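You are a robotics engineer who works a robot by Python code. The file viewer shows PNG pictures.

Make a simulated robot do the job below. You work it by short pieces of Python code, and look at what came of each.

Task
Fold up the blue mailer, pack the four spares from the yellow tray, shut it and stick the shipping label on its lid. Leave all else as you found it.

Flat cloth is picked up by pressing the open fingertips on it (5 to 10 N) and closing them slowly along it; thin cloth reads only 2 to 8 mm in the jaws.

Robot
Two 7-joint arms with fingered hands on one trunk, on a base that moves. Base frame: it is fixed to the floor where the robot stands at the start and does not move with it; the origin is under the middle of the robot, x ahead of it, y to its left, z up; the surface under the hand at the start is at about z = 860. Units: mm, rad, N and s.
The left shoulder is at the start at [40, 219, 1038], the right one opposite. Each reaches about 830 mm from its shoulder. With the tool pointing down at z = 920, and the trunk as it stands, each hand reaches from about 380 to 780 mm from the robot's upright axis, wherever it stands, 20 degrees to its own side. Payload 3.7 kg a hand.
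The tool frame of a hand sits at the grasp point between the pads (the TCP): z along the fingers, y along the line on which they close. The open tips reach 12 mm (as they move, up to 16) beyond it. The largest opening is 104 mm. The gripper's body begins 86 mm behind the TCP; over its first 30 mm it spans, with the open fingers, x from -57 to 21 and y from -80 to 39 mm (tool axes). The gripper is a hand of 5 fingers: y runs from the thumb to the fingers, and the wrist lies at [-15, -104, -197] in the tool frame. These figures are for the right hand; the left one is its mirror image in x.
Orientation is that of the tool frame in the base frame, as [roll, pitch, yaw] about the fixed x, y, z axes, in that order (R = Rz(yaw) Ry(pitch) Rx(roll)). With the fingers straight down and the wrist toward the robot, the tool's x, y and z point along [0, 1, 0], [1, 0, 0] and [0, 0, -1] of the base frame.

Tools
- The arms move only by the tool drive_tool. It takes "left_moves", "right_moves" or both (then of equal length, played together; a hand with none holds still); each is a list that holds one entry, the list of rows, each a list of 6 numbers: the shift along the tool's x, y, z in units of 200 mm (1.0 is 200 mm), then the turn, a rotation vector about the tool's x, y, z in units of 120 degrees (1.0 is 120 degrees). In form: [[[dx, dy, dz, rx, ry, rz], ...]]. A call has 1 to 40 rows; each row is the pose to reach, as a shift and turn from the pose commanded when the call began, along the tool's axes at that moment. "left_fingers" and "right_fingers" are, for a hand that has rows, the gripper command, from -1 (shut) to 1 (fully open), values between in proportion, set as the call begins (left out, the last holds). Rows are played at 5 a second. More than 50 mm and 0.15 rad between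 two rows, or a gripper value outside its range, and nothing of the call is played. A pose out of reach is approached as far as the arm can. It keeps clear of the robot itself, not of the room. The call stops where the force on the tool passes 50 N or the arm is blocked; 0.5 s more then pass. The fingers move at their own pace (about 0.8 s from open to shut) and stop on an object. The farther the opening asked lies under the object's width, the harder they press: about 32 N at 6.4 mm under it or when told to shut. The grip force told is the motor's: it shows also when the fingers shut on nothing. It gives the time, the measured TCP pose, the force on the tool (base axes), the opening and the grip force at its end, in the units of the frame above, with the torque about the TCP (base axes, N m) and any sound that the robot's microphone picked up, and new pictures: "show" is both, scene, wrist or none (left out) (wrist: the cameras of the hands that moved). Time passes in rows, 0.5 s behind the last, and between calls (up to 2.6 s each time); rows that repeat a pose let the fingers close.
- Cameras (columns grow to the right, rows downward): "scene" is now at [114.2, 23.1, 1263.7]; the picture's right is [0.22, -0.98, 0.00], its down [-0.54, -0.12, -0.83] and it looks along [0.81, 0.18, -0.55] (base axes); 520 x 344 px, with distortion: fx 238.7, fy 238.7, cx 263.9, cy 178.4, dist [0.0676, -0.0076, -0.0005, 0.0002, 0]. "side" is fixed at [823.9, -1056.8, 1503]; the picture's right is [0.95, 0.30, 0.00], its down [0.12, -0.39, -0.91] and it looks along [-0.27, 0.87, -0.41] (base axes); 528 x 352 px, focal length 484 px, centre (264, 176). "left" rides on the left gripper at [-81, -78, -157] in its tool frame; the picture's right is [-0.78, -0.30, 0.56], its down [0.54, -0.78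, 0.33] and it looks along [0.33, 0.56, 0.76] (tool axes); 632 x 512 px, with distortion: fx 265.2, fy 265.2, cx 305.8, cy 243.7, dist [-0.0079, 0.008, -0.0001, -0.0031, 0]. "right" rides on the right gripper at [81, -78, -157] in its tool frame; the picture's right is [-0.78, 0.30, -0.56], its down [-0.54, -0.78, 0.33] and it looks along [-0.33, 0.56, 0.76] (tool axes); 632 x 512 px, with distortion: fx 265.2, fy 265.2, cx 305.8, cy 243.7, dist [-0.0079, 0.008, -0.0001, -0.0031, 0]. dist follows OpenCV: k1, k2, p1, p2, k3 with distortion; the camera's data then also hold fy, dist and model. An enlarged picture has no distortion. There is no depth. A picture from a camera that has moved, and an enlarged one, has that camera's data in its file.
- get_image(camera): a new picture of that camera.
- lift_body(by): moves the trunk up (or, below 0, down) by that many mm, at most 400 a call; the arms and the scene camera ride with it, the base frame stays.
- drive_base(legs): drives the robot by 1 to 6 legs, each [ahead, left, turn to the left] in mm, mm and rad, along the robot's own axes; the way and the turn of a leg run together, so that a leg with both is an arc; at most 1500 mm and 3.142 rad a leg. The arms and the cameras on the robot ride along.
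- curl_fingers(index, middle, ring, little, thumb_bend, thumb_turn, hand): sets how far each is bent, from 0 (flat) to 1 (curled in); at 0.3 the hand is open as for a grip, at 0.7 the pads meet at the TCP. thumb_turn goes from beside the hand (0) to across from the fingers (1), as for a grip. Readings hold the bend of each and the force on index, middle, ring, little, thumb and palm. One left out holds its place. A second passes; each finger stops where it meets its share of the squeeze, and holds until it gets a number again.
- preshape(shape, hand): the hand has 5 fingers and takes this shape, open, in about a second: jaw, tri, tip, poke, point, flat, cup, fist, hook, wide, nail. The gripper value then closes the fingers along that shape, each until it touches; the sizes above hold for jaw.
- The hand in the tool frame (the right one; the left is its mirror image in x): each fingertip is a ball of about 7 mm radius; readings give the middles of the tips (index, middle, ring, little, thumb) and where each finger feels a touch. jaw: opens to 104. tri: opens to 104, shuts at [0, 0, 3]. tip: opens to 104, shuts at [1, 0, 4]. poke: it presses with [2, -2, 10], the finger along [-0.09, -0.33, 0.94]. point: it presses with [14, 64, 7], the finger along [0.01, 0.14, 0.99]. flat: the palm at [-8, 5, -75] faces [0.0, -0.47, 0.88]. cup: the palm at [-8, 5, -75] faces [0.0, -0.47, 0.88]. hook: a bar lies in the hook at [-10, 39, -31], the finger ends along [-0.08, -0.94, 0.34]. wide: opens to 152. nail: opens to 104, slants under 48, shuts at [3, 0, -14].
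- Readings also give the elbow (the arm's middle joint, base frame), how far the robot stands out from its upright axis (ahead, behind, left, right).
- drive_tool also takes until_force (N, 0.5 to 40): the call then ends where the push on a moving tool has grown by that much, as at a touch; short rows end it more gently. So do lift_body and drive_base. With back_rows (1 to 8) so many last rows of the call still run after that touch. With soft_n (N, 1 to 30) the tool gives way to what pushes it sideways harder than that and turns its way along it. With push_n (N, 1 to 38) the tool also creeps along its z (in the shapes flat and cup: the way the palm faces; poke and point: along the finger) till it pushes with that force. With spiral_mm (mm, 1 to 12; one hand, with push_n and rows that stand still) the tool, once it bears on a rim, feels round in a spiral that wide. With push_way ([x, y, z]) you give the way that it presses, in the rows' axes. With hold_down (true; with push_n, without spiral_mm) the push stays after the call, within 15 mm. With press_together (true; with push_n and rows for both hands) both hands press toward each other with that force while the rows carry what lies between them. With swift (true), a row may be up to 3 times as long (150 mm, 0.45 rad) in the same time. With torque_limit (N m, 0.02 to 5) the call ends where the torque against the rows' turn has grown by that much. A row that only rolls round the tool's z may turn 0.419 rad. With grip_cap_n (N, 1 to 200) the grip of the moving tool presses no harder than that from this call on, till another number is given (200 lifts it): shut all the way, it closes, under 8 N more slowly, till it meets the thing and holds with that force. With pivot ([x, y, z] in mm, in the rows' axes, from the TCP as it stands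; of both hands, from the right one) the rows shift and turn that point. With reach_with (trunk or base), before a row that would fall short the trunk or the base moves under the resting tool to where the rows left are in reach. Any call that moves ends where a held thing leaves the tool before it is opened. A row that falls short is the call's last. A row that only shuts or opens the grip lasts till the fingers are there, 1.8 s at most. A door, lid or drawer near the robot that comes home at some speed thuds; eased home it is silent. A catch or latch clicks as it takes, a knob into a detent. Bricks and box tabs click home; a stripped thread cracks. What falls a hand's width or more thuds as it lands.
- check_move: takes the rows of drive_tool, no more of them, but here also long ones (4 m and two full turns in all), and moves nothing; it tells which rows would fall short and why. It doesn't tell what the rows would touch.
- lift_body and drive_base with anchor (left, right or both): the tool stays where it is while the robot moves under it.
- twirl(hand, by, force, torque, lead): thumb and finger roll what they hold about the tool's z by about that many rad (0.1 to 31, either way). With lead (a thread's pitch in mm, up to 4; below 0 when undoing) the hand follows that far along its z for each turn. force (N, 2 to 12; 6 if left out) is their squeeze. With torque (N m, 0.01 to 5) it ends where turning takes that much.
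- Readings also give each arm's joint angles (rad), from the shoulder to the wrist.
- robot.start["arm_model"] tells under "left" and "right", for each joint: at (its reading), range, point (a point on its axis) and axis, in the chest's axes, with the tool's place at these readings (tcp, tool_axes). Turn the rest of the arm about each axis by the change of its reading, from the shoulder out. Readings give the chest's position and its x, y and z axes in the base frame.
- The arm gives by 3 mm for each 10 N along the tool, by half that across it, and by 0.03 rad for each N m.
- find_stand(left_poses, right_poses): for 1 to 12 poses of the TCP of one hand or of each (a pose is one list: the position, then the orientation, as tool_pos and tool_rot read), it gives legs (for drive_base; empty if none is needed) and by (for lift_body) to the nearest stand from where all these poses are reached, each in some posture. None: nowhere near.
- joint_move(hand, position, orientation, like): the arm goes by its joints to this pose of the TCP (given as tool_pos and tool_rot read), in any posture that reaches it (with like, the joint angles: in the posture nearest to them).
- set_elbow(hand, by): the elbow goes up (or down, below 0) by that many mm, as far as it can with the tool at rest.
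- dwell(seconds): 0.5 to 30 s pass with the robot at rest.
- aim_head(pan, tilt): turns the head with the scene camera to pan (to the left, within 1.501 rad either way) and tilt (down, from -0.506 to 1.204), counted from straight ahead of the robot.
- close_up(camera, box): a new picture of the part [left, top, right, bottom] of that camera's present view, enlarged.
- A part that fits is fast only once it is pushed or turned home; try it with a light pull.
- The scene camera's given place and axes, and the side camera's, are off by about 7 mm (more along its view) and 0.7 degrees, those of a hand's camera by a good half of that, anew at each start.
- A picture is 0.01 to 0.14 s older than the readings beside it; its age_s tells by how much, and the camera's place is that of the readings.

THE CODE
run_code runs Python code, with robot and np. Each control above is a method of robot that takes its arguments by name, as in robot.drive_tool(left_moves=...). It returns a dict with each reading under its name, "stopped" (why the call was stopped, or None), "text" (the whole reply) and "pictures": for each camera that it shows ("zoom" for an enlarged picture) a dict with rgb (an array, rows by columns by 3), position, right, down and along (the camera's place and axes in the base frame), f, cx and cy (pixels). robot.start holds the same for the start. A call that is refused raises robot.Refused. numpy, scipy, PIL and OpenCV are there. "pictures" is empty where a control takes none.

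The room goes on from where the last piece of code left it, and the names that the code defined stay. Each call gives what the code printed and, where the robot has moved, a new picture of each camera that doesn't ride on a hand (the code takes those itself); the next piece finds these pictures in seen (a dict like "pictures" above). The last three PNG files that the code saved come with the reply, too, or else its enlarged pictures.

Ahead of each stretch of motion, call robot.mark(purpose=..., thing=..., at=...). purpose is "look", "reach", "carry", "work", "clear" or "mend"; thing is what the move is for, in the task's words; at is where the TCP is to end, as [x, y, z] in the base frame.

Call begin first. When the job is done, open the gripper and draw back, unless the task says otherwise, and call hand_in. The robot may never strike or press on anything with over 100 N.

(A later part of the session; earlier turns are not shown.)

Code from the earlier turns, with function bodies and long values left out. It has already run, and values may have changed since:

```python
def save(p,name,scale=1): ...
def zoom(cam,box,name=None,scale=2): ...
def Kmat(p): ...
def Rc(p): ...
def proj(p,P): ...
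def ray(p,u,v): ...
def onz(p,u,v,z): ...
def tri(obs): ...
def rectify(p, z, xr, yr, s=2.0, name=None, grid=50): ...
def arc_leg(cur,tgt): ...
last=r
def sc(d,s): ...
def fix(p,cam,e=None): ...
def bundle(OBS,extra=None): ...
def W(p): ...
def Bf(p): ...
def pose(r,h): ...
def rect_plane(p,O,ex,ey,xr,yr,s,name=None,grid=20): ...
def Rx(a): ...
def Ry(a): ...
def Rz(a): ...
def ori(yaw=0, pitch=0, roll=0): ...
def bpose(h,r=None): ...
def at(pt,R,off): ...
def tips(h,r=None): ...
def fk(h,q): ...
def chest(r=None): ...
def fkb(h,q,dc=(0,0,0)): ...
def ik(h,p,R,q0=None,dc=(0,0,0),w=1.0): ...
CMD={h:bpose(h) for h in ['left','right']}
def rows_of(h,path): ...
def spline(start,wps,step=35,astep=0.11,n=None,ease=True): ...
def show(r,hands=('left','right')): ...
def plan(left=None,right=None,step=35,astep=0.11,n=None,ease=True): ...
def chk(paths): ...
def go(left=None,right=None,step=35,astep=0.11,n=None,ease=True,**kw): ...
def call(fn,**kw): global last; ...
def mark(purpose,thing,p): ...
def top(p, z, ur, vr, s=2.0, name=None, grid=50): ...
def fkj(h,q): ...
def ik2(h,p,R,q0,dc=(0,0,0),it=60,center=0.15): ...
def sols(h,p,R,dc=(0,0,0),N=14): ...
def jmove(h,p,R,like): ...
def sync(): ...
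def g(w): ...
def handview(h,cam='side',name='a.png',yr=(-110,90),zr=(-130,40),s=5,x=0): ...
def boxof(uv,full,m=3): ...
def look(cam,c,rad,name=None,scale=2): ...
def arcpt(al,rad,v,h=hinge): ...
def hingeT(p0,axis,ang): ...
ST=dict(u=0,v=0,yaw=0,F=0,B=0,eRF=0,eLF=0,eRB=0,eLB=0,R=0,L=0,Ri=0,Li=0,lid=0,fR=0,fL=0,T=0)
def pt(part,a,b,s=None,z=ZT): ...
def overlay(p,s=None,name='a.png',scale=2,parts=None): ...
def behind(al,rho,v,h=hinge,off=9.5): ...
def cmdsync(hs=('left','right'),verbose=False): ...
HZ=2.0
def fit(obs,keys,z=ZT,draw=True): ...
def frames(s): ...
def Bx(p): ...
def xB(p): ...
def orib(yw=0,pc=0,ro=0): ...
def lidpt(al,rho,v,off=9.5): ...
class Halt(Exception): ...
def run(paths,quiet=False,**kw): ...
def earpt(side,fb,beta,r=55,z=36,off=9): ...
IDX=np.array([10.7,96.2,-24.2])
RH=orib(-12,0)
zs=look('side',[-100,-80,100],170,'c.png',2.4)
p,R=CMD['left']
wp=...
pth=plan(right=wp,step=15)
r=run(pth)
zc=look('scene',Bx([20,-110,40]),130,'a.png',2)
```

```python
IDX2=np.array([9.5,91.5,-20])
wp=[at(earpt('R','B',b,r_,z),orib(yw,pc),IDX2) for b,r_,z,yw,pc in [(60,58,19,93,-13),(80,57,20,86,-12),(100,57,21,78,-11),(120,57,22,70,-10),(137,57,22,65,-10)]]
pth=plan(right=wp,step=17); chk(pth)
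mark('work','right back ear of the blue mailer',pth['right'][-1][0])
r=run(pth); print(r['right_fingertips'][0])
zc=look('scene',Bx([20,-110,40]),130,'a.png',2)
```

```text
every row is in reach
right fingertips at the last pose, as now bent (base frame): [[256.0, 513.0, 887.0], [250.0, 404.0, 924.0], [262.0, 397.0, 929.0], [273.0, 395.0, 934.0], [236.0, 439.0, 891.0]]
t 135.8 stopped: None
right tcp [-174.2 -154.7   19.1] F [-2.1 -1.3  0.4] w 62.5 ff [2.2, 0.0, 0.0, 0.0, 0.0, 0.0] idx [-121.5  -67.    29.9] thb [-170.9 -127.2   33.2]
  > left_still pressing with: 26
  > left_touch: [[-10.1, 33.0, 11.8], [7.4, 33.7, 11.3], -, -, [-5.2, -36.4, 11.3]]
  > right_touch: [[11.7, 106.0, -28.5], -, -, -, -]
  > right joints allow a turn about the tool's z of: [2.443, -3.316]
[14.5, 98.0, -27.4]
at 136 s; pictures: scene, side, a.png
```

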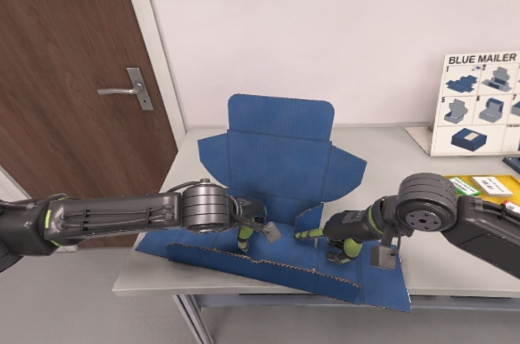

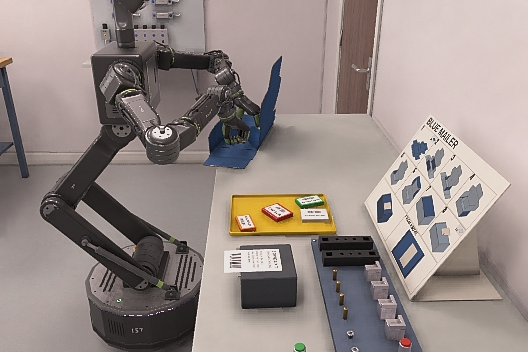

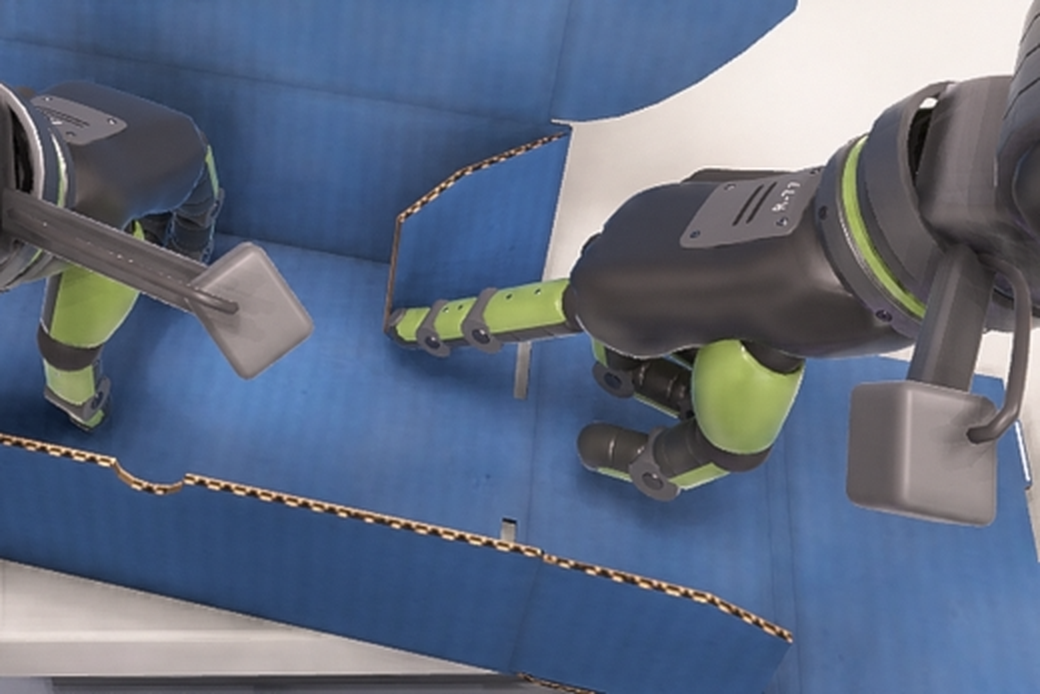

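```python
ST.update(eRB=135,B=84)
fit([(zc,2,dict(eRB1=(399,219),eRB0=(387,335),bwR=(570,123)))],['eRB','B'],z=HZ)
wp=[at(Bx([20,-100,24]),orib(72,-10),IDX2),at(Bx([8,-135,28]),orib(80,-10),IDX2),at(Bx([-15,-200,40]),orib(86,-10),IDX2)]
mark('clear','right back ear of the blue mailer',wp[-1][0])
r=go(right=wp,step=24)
zc=look('scene',Bx([0,-110,40]),130,'a.png',2)
zr=look('right',Bx([10,-114,30]),90,'b.png',1.5)
```

```text
{'eRB': 138.8, 'B': 77.5} rms mm 1.1 max 2.0
t 137.7 stopped: None
right tcp [-216.1 -275.    34.8] F [ 0.6 -0.1 -0.3] w 60.9 ff [0.1, 0.1, 0.1, 0.0, 0.0, 0.0] idx [-197.3 -177.6   42.1] thb [-223.1 -248.2   48.7]
  > left_still pressing with: 26
  > left_touch: [[-9.7, 33.8, 12.6], [8.4, 31.3, 12.4], -, -, [-4.9, -37.1, 12.6]]
  > right joints allow a turn about the tool's z of: [0.873, -2.967]
at 138 s; pictures: scene, side, a.png, b.png
```

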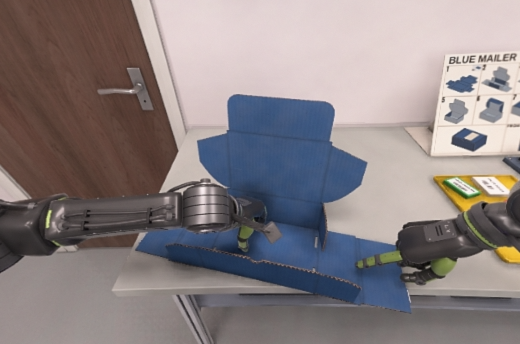

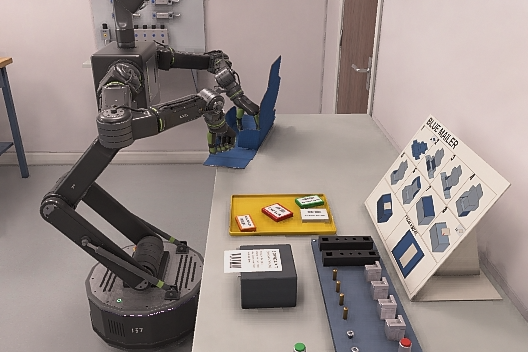

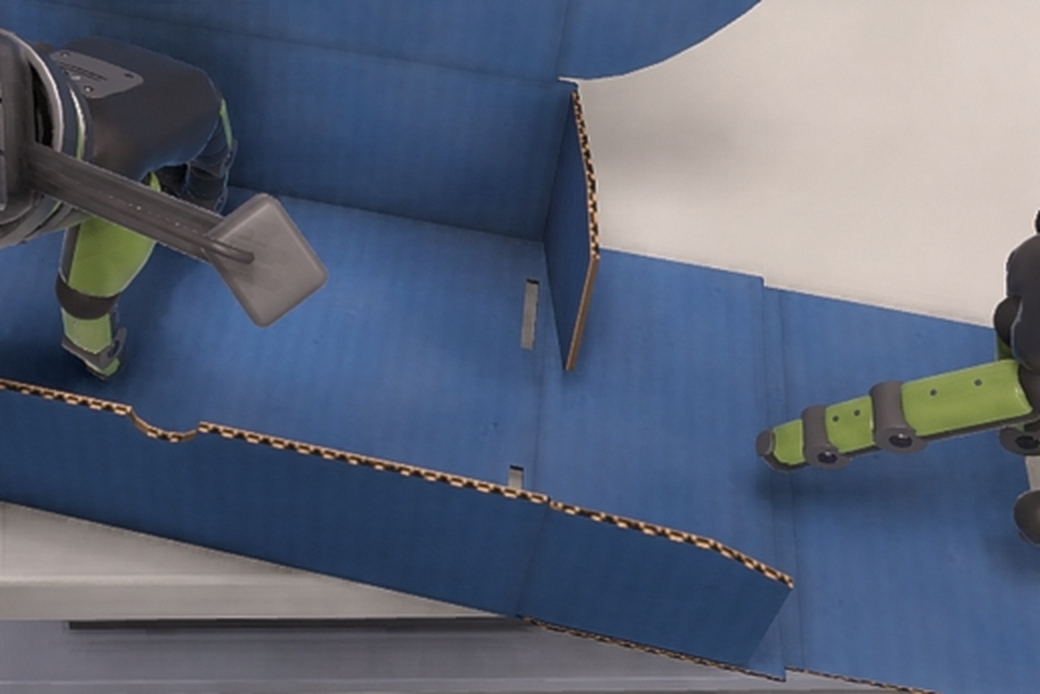

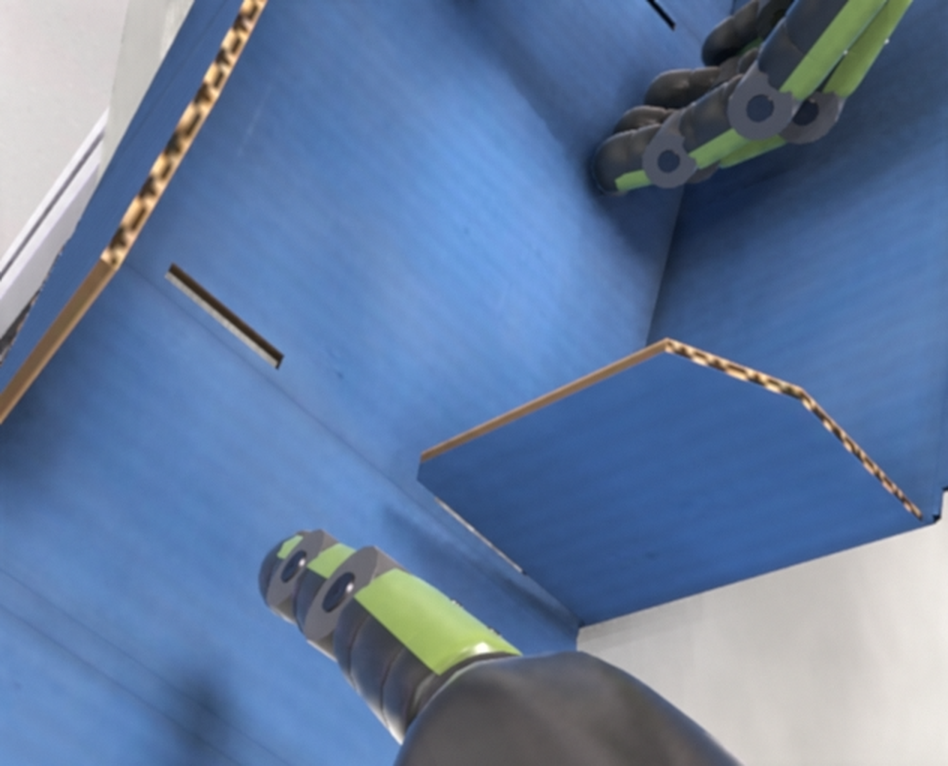

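```python
ST.update(eRB=88,B=78)
fit([(zc,2,dict(eRB1=(597,255),eRB0=(569,370),bwR=(577,82),sRB=(530,313),nL=(131,411),nR=(201,427),eRF1=(791,582),eRB2=(594,185))),(zr,1.5,dict(eRB1=(667,345),eRB2=(803,394),eRB0=(421,461),sRF=(225,315),eRF1=(111,262)))],['u','v','yaw','eRB','B','F'],z=HZ)
zs=look('side',[-100,-80,100],170,'b.png',2.4); overlay(zs,name='b.png',scale=2.4)
```

```text
{'u': -131.0, 'v': 5.9, 'yaw': -13.3, 'eRB': 79.6, 'B': 81.6, 'F': 89.6} rms mm 0.78 max 1.9
at 138 s; pictures: b.png
```

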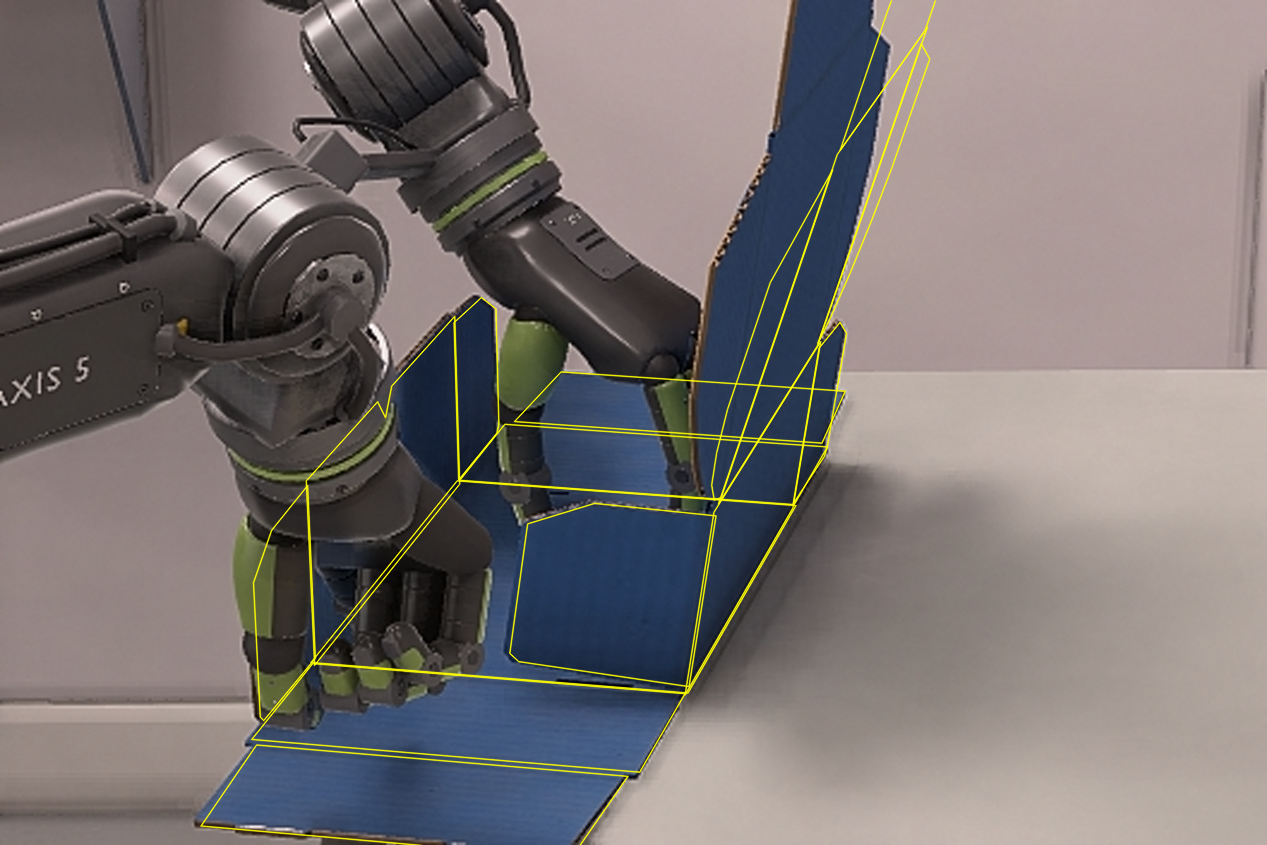

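```python
IDX3=np.array([12,96,-25])
wp=[at(Bx([15,-160,26]),orib(78,-13),IDX3)]+[at(earpt('R','B',b,r_,z),orib(yw,pc),IDX3) for b,r_,z,yw,pc in [(80,54,20,72,-14),(105,53,19,66,-14),(130,52,19,59,-14),(145,51,19,55,-14),(158,50,19,52,-14)]]
pth=plan(right=wp,step=22); chk(pth)
mark('work','right back ear of the blue mailer',pth['right'][-1][0])
r=run(pth); print(r['right_fingertips'][0],xB(tips('right')[0]))
zc=look('scene',Bx([20,-110,40]),130,'a.png',2)
```

```text
every row is in reach
right fingertips at the last pose, as now bent (base frame): [[285.0, 513.0, 877.0], [251.0, 416.0, 924.0], [261.0, 407.0, 929.0], [272.0, 403.0, 934.0], [243.0, 451.0, 889.0]]
t 139.8 stopped: None
right tcp [-171.6 -146.4   17.4] F [-9.  -3.7  2.7] w 53.4 ff [10.4, 0.0, 0.0, 0.0, 0.1, 0.0] idx [-108.1  -78.9   15.3] thb [-162.  -119.7   29.7]
  > left_still pressing with: 26
  > left_touch: [[-10.2, 35.7, 12.2], [7.7, 31.9, 11.5], -, -, [-3.7, -35.0, 11.6]]
  > right_touch: [[9.1, 96.6, -17.3], -, -, -, -]
  > right joints allow a turn about the tool's z of: [2.618, -3.491]
[12.7, 89.7, -19.9] [ 41.8 -77.2  15.3]
at 140 s; pictures: scene, side, a.png
```

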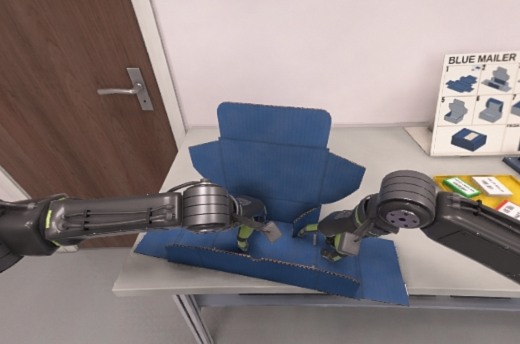

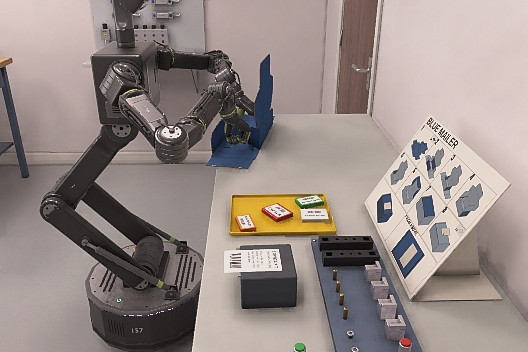

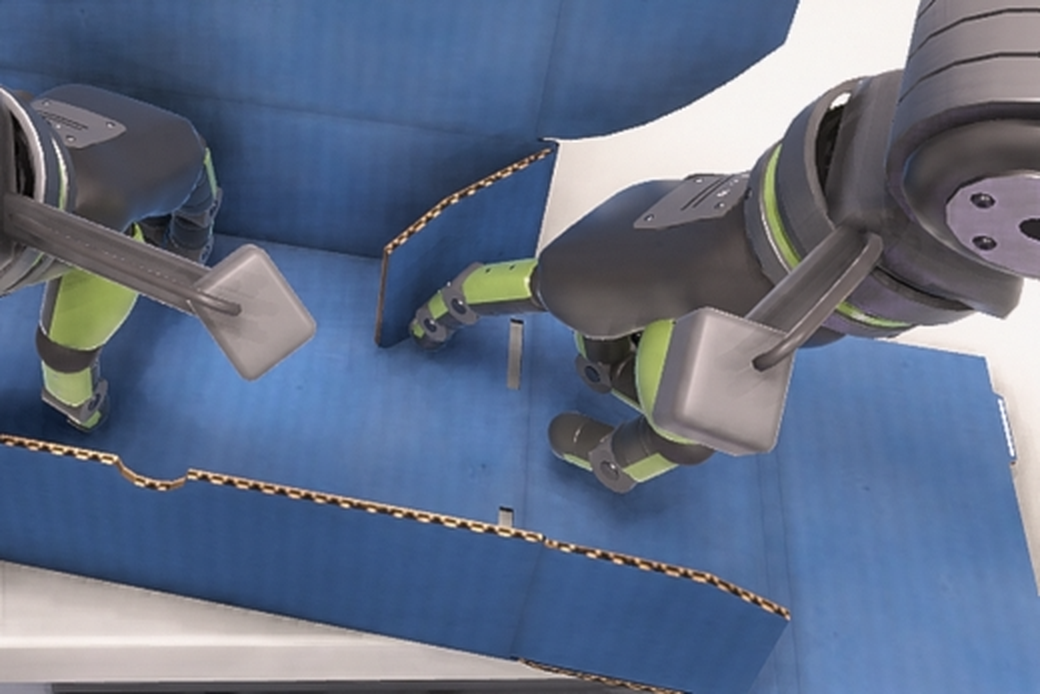

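```python
wp=[at(Bx([22,-95,22]),orib(60,-14),IDX3),at(Bx([8,-140,28]),orib(70,-13),IDX3),at(Bx([-25,-205,34]),orib(78,-13),IDX3)]
mark('clear','right back ear of the blue mailer',wp[-1][0])
r=go(right=wp,step=24)
zc=look('scene',Bx([0,-110,40]),130,'a.png',2)
zr=look('right',Bx([0,-114,30]),110,'b.png',1.5)
```

```text
t 141.9 stopped: None
right tcp [-234.7 -281.9   28.9] F [ 0.1  0.4 -0.2] w 60.6 ff [0.0, 0.0, 0.1, 0.1, 0.0, 0.1] idx [-203.5 -187.9   31.3] thb [-237.9 -253.7   41.5]
  > left_still pressing with: 26
  > left_touch: [[-10.5, 34.2, 11.5], [7.8, 29.7, 12.1], -, -, [-2.9, -35.4, 12.0]]
  > right joints allow a turn about the tool's z of: [0.698, -3.142]
at 142 s; pictures: scene, side, a.png, b.png
```

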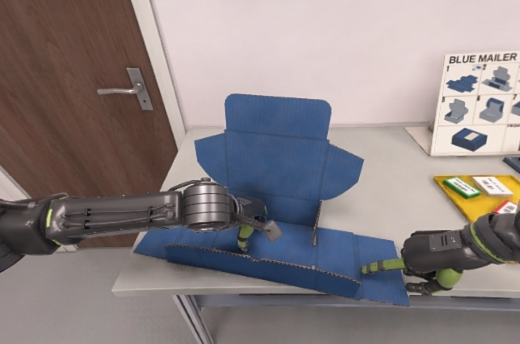

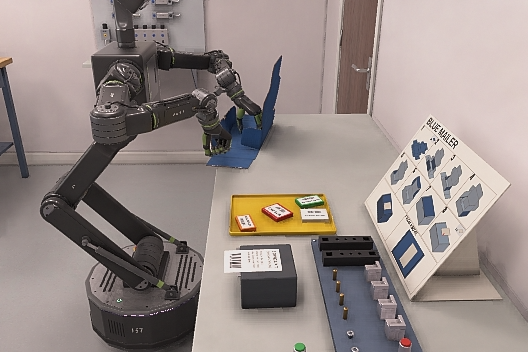

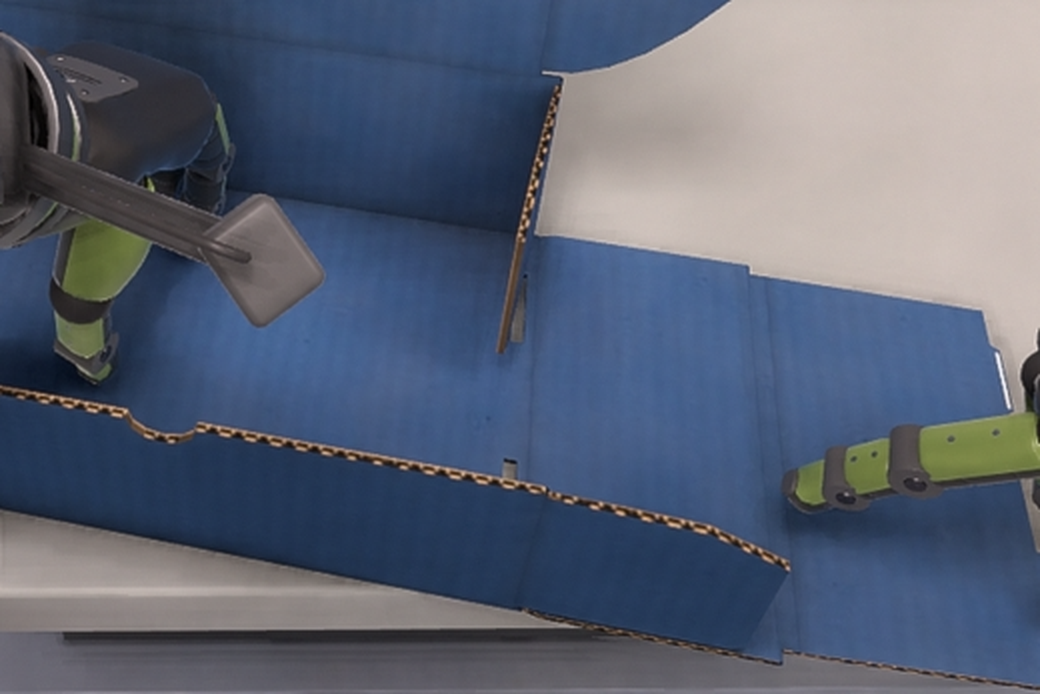

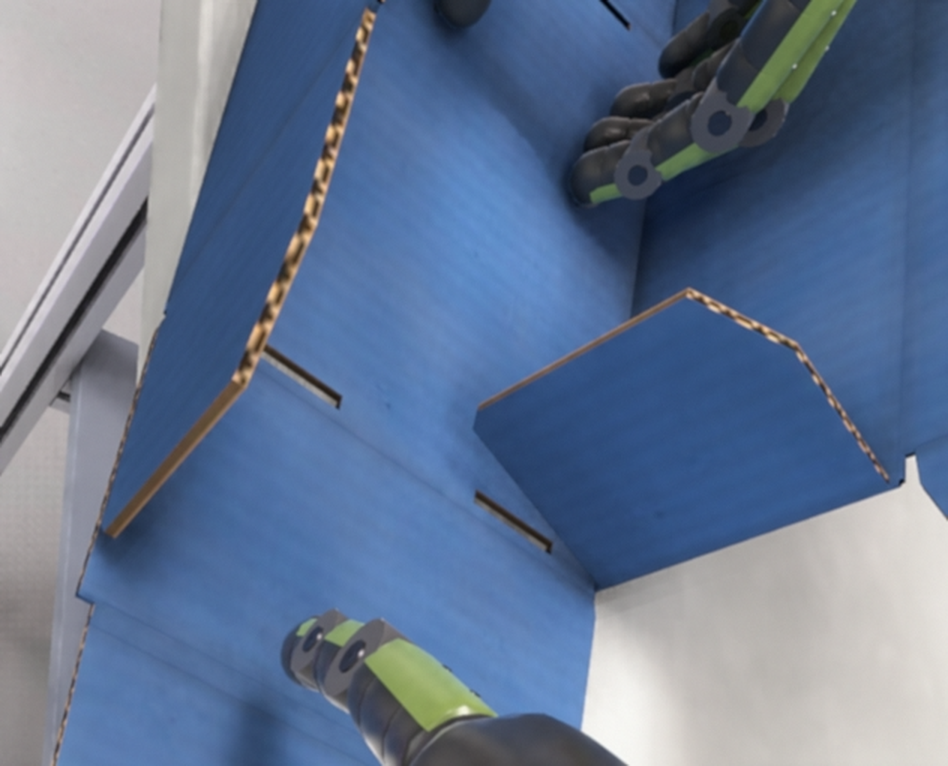

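```python
ST.update(eRB=97,B=80)
fit([(zc,2,dict(eRB1=(522,237),eRB0=(499,351),bwR=(562,76),nL=(128,411),nR=(198,426),eRF1=(789,566),eRB2=(537,172),RiB=(982,311),RoB=(749,266))),(zr,1.5,dict(eRB1=(689,292),eRB2=(800,348),eRB0=(479,410),sRB=(514,521),eRF1=(240,378),eRF0=(108,537)))],['u','v','yaw','eRB','B','F'],z=HZ)
wp=[at(Bx([-70,-212,26]),orib(74,-14),IDX3),at(Bx([-94,-200,20]),orib(72,-14),IDX3)]+[at(earpt('R','F',b,r_,z),orib(yw,pc),IDX3) for b,r_,z,yw,pc in [(-4,60,17,72,-14),(20,59,18,76,-14),(45,58,19,82,-14),(70,56,19,88,-14),(95,55,19,92,-14),(120,53,19,94,-14),(143,52,19,94,-14)]]
pth=plan(right=wp,step=20); chk(pth)
q=last['right_joint angles']
for p,R in wp:
    q,e,el,mg=ik2('right',p,R,q,center=0.05); print(np.round(q,2).tolist(),round(e,1),el,round(mg,2),p+R@[-15,-104,-197],p+R@[81,-78,-157])
p,R=bpose('left'); print('left cam',p+R@[-81,-78,-157],p+R@[15,-104,-197])
```

```text
{'u': -126.0, 'v': 6.3, 'yaw': -11.9, 'eRB': 97.6, 'B': 82.4, 'F': 88.6} rms mm 1.28 max 3.7
every row is in reach
right fingertips at the last pose, as now bent (base frame): [[204.0, 498.0, 877.0], [246.0, 404.0, 924.0], [260.0, 405.0, 929.0], [271.0, 409.0, 934.0], [216.0, 424.0, 889.0]]
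[0.7, 1.58, -0.81, 2.39, 1.61, -1.11, -0.31] 0.0 [-501.6 -532.   265.8] 0.12 [-285.7 -334.1  241.3] [-363.2 -275.4  196.2]
[0.58, 1.6, -0.74, 2.47, 1.55, -1.07, -0.19] 5.0 [-504.5 -532.1  269.7] 0.04 [-311.8 -315.6  235.3] [-387.3 -254.3  190.2]
[0.56, 1.41, -0.67, 2.47, 1.46, -1.22, -0.07] 5.6 [-473.6 -526.1  222.3] 0.04 [-302.5 -290.2  232.3] [-378.  -228.9  187.2]
[0.67, 1.35, -0.73, 2.38, 1.49, -1.26, -0.19] 0.0 [-457.3 -521.5  210.8] 0.14 [-267.8 -298.   233.3] [-347.3 -242.1  188.2]
[0.82, 1.24, -0.84, 2.24, 1.53, -1.34, -0.33] 0.0 [-424.4 -509.8  195.5] 0.28 [-227.2 -295.4  234.3] [-312.2 -248.1  189.2]
[0.96, 1.13, -0.97, 2.12, 1.55, -1.37, -0.44] 0.0 [-389.2 -494.7  189.6] 0.39 [-192.5 -281.1  234.3] [-281.9 -242.9  189.2]
[1.07, 1.04, -1.07, 2.05, 1.56, -1.38, -0.47] 0.0 [-360.5 -479.8  190.1] 0.46 [-170.9 -259.7  234.3] [-262.8 -227.9  189.2]
[1.13, 0.98, -1.15, 2.04, 1.55, -1.37, -0.45] 0.0 [-341.3 -468.1  192.3] 0.47 [-165.9 -236.2  234.3] [-258.8 -207.6  189.2]
[1.17, 0.94, -1.2, 2.08, 1.53, -1.35, -0.37] 0.0 [-331.4 -461.6  194.5] 0.44 [-174.  -216.7  234.3] [-266.9 -188.1  189.2]
left cam [-214.3   -5.3  173.5] [-197.    92.4  213.9]
at 142 s; pictures: scene, side
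```

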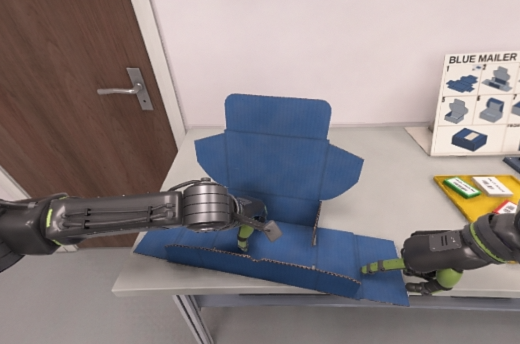

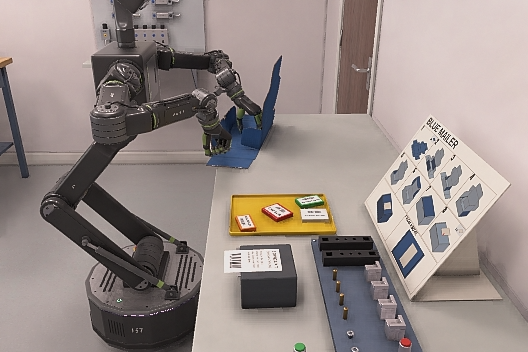

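```python
mark('work','right front ear of the blue mailer',pth['right'][-1][0])
r=run(pth); print(r['right_fingertips'][0],xB(tips('right')[0]))
zc=look('scene',Bx([0,-110,40]),130,'a.png',2)
zr=look('right',Bx([-30,-90,30]),110,'b.png',1.5)
```

```text
t 146.2 stopped: None
right tcp [-181.4 -163.3   15.9] F [ 0.9 -1.9 -0.6] w 62.0 ff [2.4, 0.0, 0.0, 0.1, 0.0, 0.1] idx [-179.6  -61.2   17.2] thb [-192.5 -137.1   28.1]
  > left_still pressing with: 26
  > left_touch: [[-10.4, 32.7, 12.5], [8.2, 27.7, 10.9], -, -, [-2.7, -23.5, 11.4]]
  > right_touch: [[17.7, 103.8, -27.8], -, -, -, -]
  > right joints allow a turn about the tool's z of: [2.793, -2.967]
[12.9, 98.0, -25.8] [-38.5 -77.1  17.2]
at 146 s; pictures: scene, side, a.png, b.png
```

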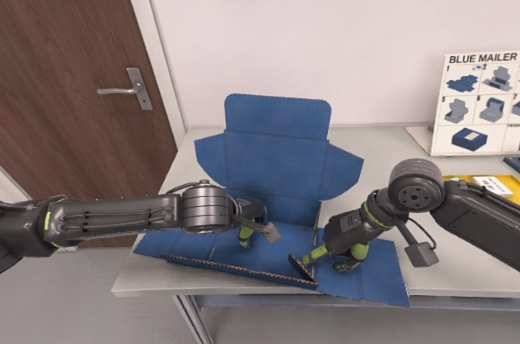

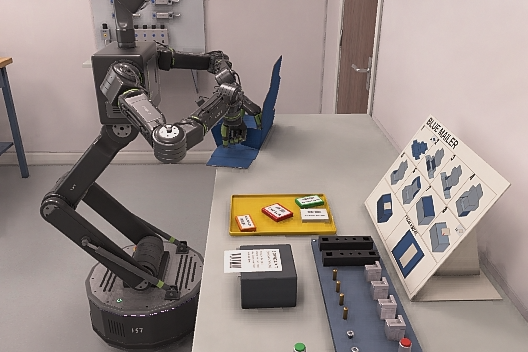

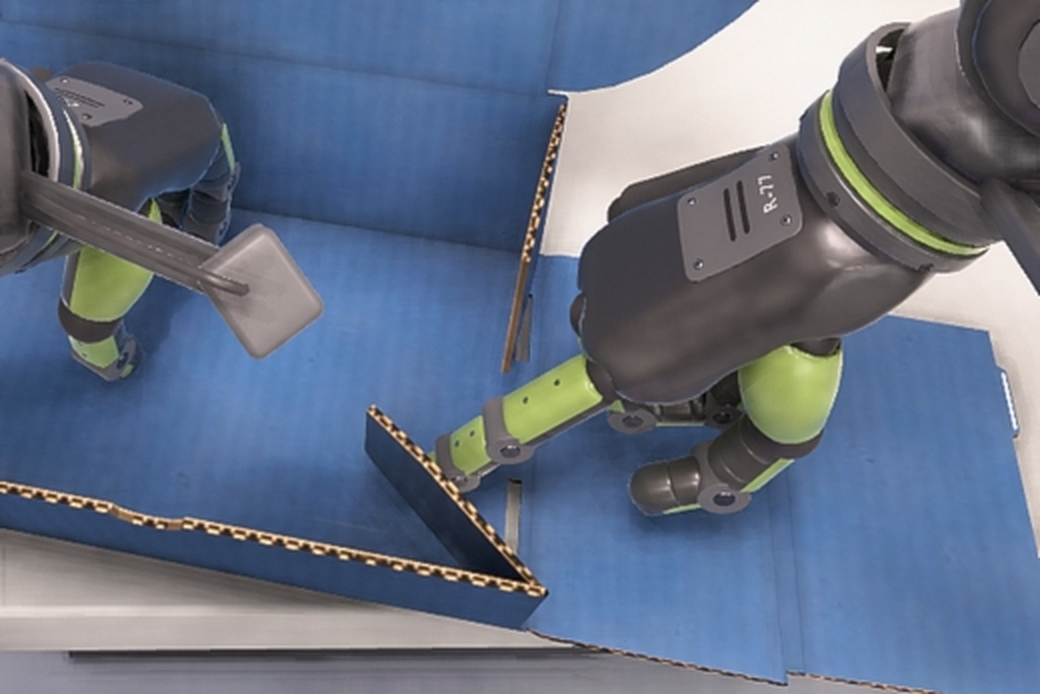

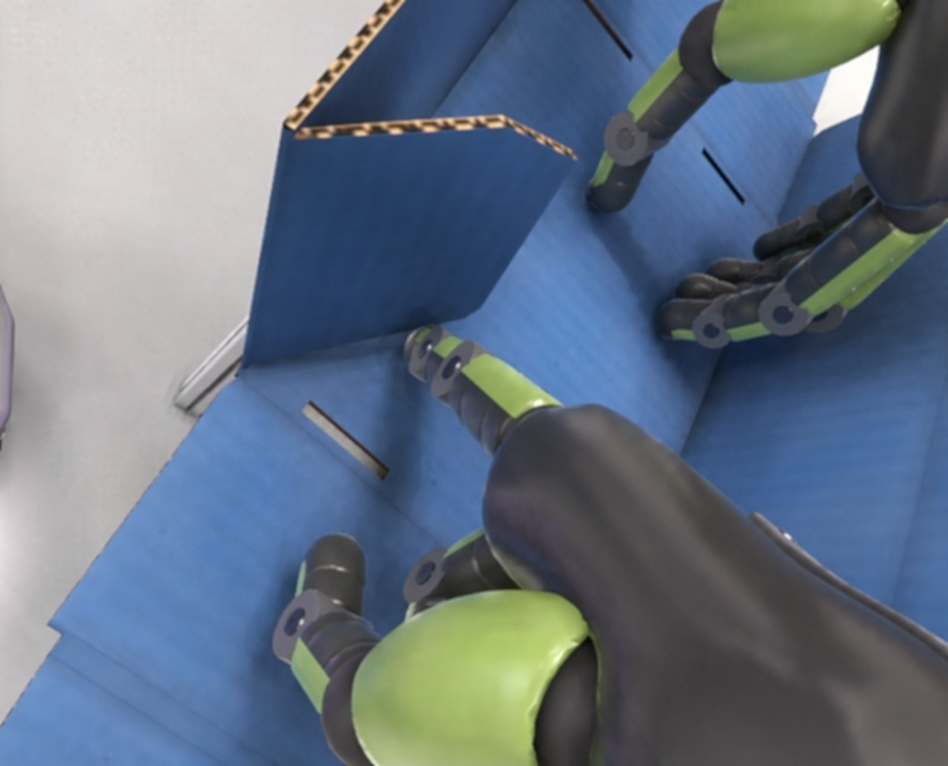

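```python
ST.update(eRF=135,F=74)
fit([(zc,2,dict(eRF1=(372,408),fwR=(546,593),nL=(110,509),nR=(185,524))),(zr,1.5,dict(eRF1=(576,156),eRF2=(505,121),eRF0=(480,308),fwR=(287,123)))],['eRF','F'],z=HZ)
wp=[at(Bx([-22,-100,18]),orib(94,-14),IDX3),at(Bx([-18,-135,22]),orib(92,-13),IDX3),at(Bx([-18,-175,34]),orib(90,-10),IDX3)]
mark('clear','right front ear of the blue mailer',wp[-1][0])
r=go(right=wp,step=22)
zc=look('scene',Bx([0,-110,40]),130,'a.png',2)
zr=look('right',Bx([0,-114,30]),110,'b.png',1.5)
```

```text
{'eRF': 139.7, 'F': 70.8} rms mm 1.31 max 2.5
t 148.1 stopped: None
right tcp [-188.4 -260.4   25.7] F [-0.4 -0.6 -0.1] w 60.2 ff [0.0, 0.1, 0.0, 0.0, 0.0, 0.0] idx [-179.5 -160.6   33.9] thb [-198.  -234.5   39.6]
  > left_still pressing with: 26
  > left_touch: [[-9.9, 32.2, 11.4], [8.0, 29.3, 12.0], -, -, [-4.0, -28.4, 11.6]]
  > right joints allow a turn about the tool's z of: [1.745, -2.793]
at 148 s; pictures: scene, side, a.png, b.png
```

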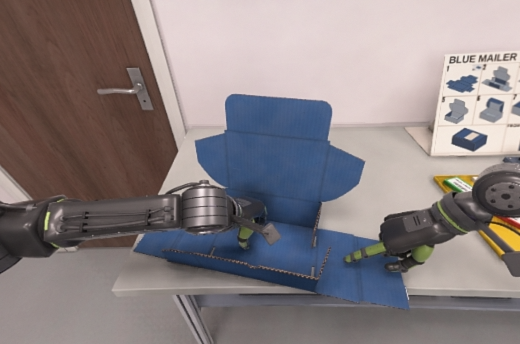

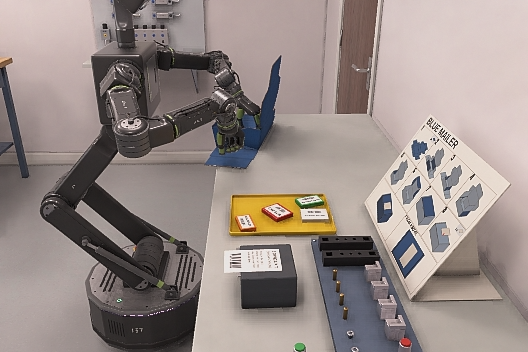

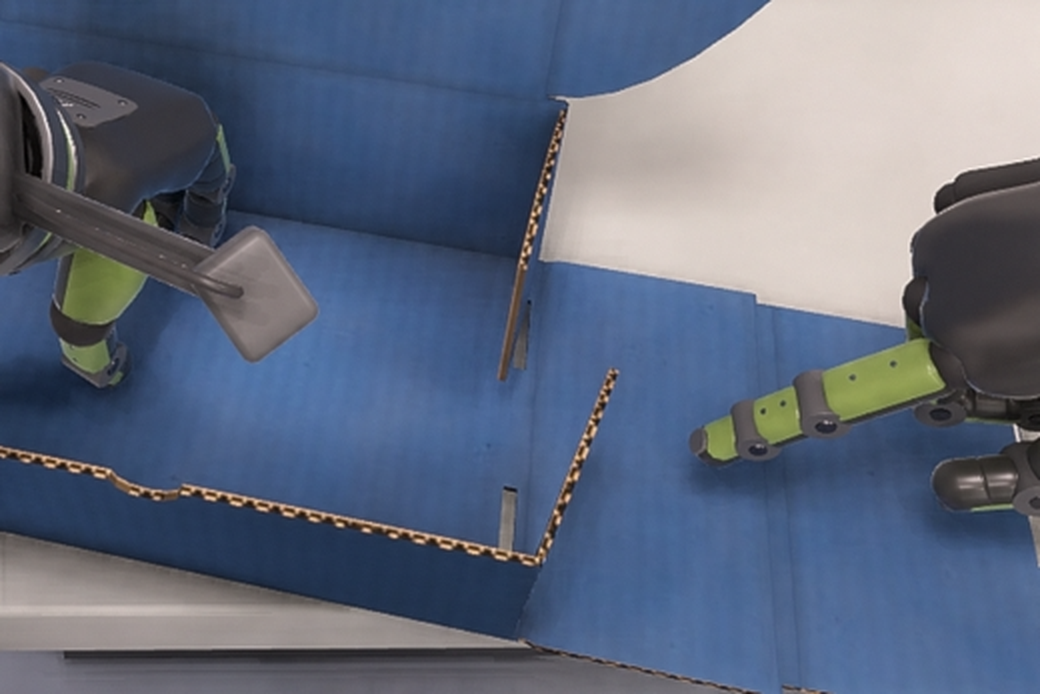

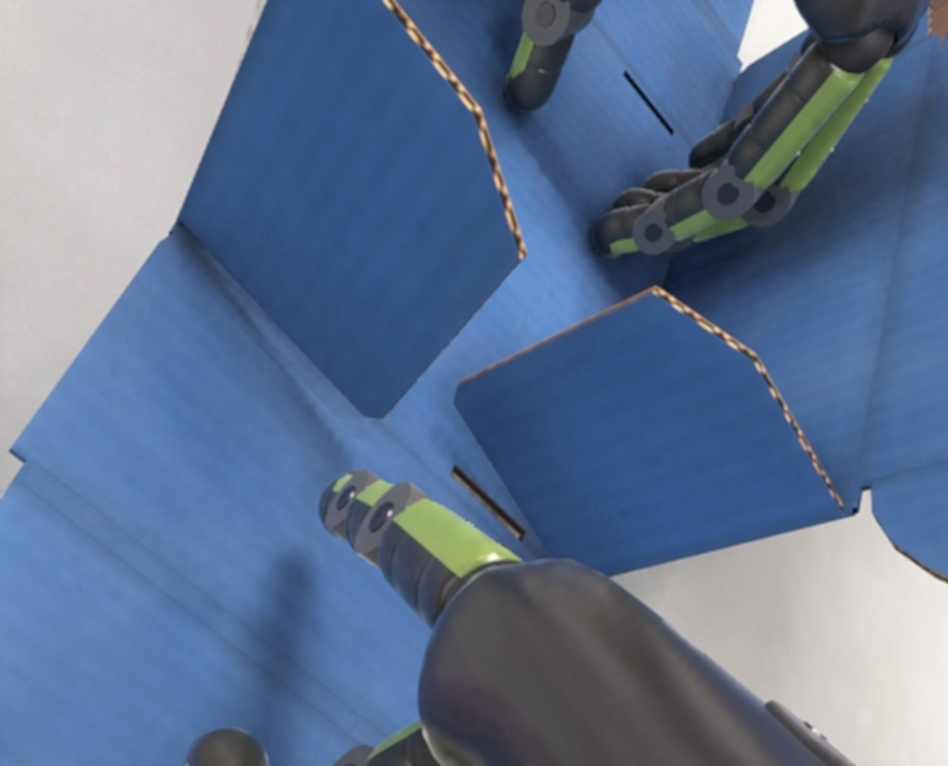

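```python
ST.update(eRF=78,F=80)
fit([(zc,2,dict(eRF1=(614,371),fwR=(540,564),nL=(106,473),nR=(181,490),sRB=(523,335),RoB=(756,293),eRB1=(524,265),eRB0=(501,378))),(zr,1.5,dict(eRF1=(521,258),eRF2=(477,108),eRF0=(378,418),eRB1=(655,290),RoF=(10,451)))],['u','v','yaw','eRF','F','eRB','B'],z=HZ)
wp=[at(Bx([-27,-140,36]),orib(88,-10),IDX3),at(Bx([-27,-115,36]),orib(88,-10),IDX3)]
mark('work','right front ear of the blue mailer',wp[-1][0])
r=go(right=wp,step=18)
wp=[at(Bx([-35,-136,40]),orib(86,-10),IDX3),at(Bx([-75,-140,48]),orib(80,-10),IDX3),at(Bx([-104,-128,52]),orib(78,-10),IDX3),at(Bx([-102,-101,52]),orib(78,-10),IDX3),at(Bx([-84,-100,52]),orib(78,-10),IDX3)]
pth=plan(right=wp,step=20); chk(pth)
zc=look('scene',Bx([0,-110,40]),130,'a.png',2)
```

```text
{'u': -128.5, 'v': 8.3, 'yaw': -13.0, 'eRF': 72.8, 'F': 79.7, 'eRB': 97.3, 'B': 81.2} rms mm 0.67 max 2.2
t 149.6 stopped: None
right tcp [-195. -195.   27.] F [ 0.1 -0.3  0.4] w 65.9 ff [0.5, 0.1, 0.0, 0.0, 0.1, 0.1] idx [-179.5  -90.5   38.7] thb [-203.2 -168.5   40.8]
  > left_still pressing with: 26
  > left_touch: [[-9.9, 32.2, 11.4], [7.4, 29.2, 12.6], -, -, [-4.2, -28.6, 11.3]]
  > right_touch: [[17.4, 108.7, -30.6], -, -, -, -]
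  > right joints allow a turn about the tool's z of: [2.618, -3.142]
right hand would fall short: row 6, 7, 8 (row 6: joint 4 at its end (1 is at the shoulder); short by 12.0 mm and 0.017 rad; another posture of the arm reaches the last pose; with reach_with the robot looks for a place from which the rows are in reach)
right fingertips at the last pose, as now bent (base frame): [[158.0, 478.0, 916.0], [169.0, 367.0, 950.0], [183.0, 363.0, 954.0], [194.0, 364.0, 959.0], [147.0, 398.0, 917.0]]
at 150 s; pictures: scene, side, a.png
```

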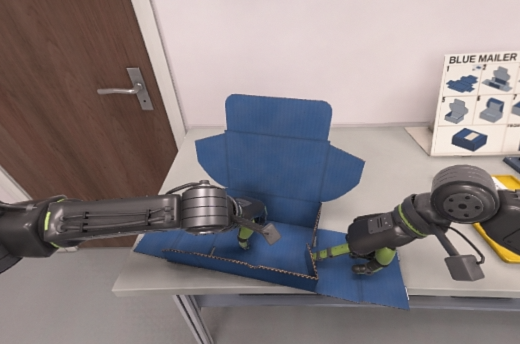

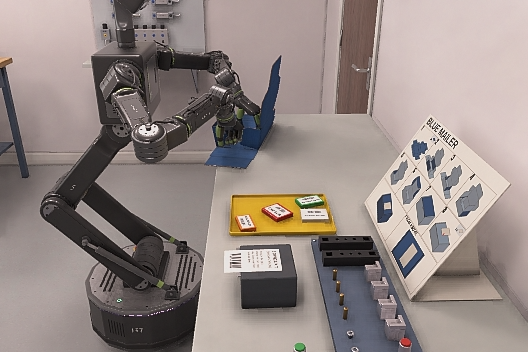

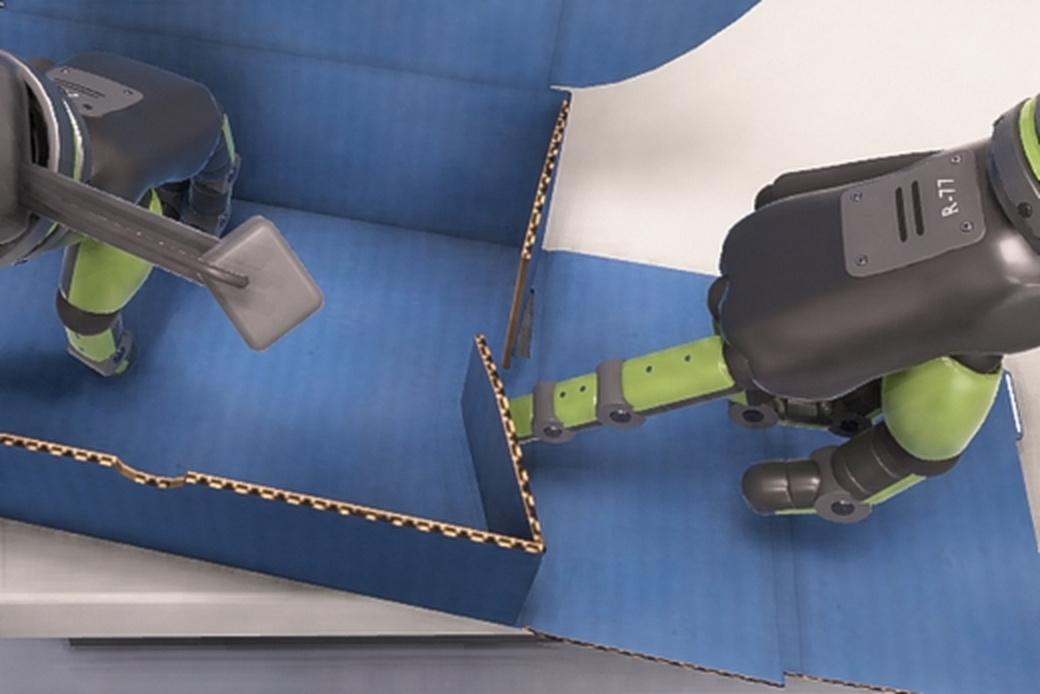

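```python
IDX4=np.array([11,97,-25.])
wp=[at(Bx([-29,-128,37]),orib(88,-9),IDX4),at(Bx([-45,-146,42]),orib(88,-5),IDX4),at(Bx([-80,-142,48]),orib(88,2),IDX4),at(Bx([-104,-128,52]),orib(88,6),IDX4),at(Bx([-102,-102,52]),orib(88,6),IDX4),at(Bx([-84,-101,52]),orib(88,6),IDX4)]
pth=plan(right=wp,step=15); chk(pth)
```

```text
every row is in reach
right fingertips at the last pose, as now bent (base frame): [[156.0, 475.0, 918.0], [187.0, 362.0, 920.0], [201.0, 359.0, 924.0], [212.0, 361.0, 929.0], [159.0, 396.0, 896.0]]
at 150 s; pictures: scene, side
```

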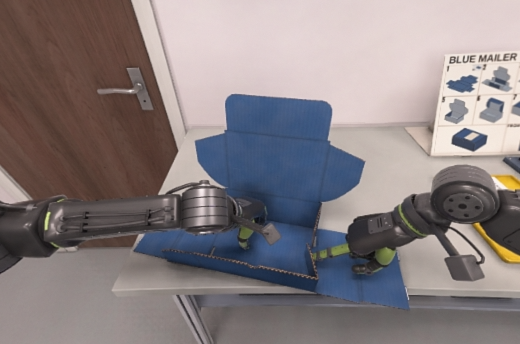

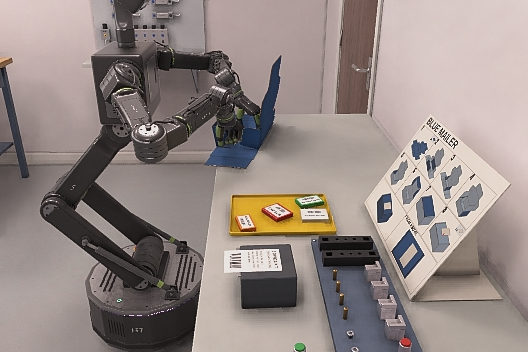

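```python
mark('work','front wall of the blue mailer',pth['right'][-1][0])
r=run(pth); print(xB(tips('right')[0]))
zc=look('scene',Bx([0,-110,40]),130,'a.png',2)
```

```text
t 153.2 stopped: None
right tcp [-246.4 -163.3   17.1] F [-0.3  0.   1.1] w 63.7 ff [0.1, 0.0, 0.0, 0.0, 0.0, 0.0] idx [-233.9  -68.3   57.2] thb [-255.8 -141.4   37. ]
  > left_still pressing with: 26
  > left_touch: [[-10.1, 33.0, 11.7], [7.0, 28.5, 12.5], -, -, [-3.8, -27.6, 10.9]]
  > right joints allow a turn about the tool's z of: [0.349, -3.491]
[-85.4 -98.3  57.2]
at 153 s; pictures: scene, side, a.png
```

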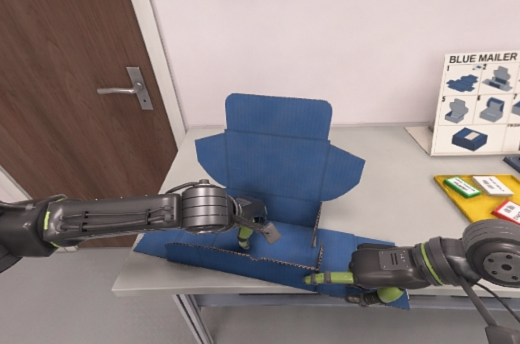

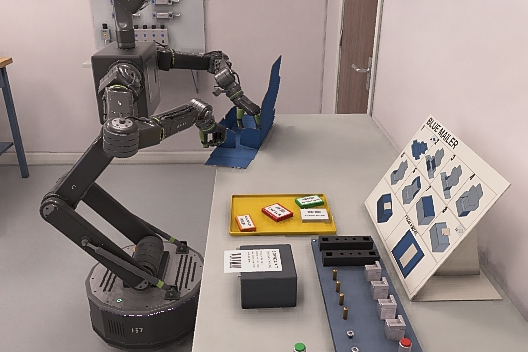

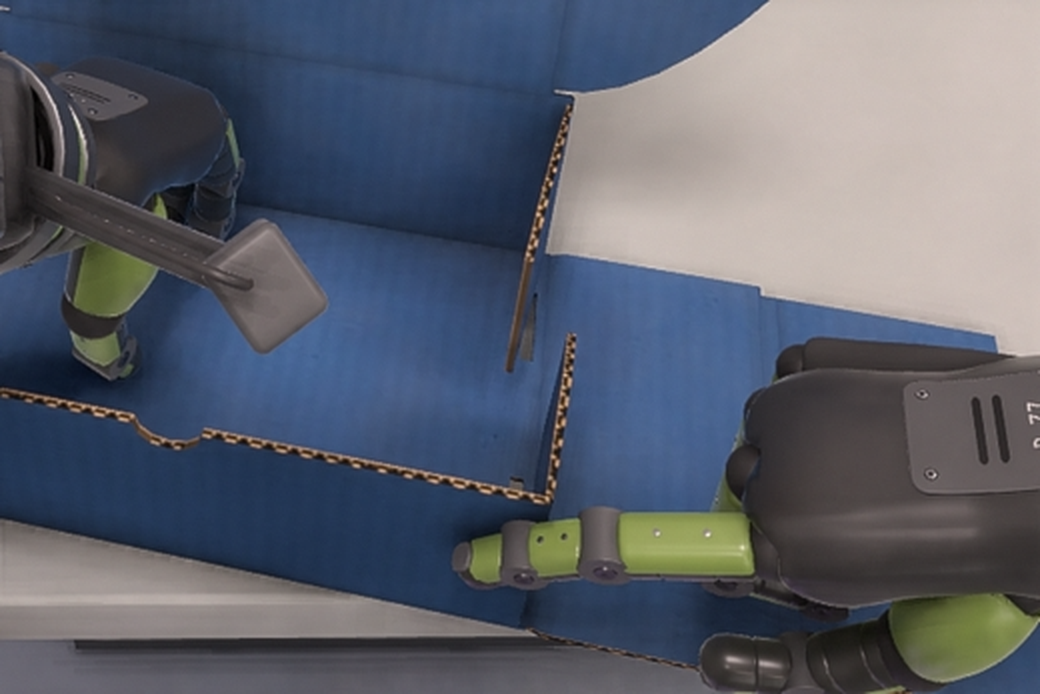

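```python
wp=[at(Bx([-98,-108,60]),orib(88,5),IDX4),at(Bx([-92,-128,90]),orib(86,0),IDX4),at(Bx([-40,-115,106]),orib(80,-8),IDX4),at(Bx([15,-84,100]),orib(75,-14),IDX4),at(Bx([28,-80,71]),orib(75,-14),IDX4),at(Bx([28,-90,70]),orib(75,-14),IDX4),at(Bx([28,-100,70]),orib(75,-14),IDX4)]
pth=plan(right=wp,step=20); chk(pth)
mark('work','right back ear of the blue mailer',pth['right'][-1][0])
r=run(pth); print(xB(tips('right')[0]))
zc=look('scene',Bx([0,-110,40]),130,'a.png',2)
```

```text
every row is in reach
right fingertips at the last pose, as now bent (base frame): [[265.0, 487.0, 931.0], [274.0, 382.0, 976.0], [288.0, 378.0, 980.0], [299.0, 378.0, 985.0], [253.0, 411.0, 940.0]]
t 156.6 stopped: None
right tcp [-160.6 -188.6   68.5] F [ 0.   0.3 -0.1] w 60.4 ff [0.2, 0.0, 0.0, 0.0, 0.0, 0.0] idx [-124.1  -96.    68.9] thb [-162.2 -160.2   80.8]
  > left_still pressing with: 26
  > left_touch: [[-10.5, 31.8, 12.2], [7.8, 28.5, 12.1], -, -, [-3.9, -27.7, 11.4]]
  > right joints allow a turn about the tool's z of: [3.142, -2.967]
[  27.8 -100.6   68.9]
at 157 s; pictures: scene, side, a.png
```

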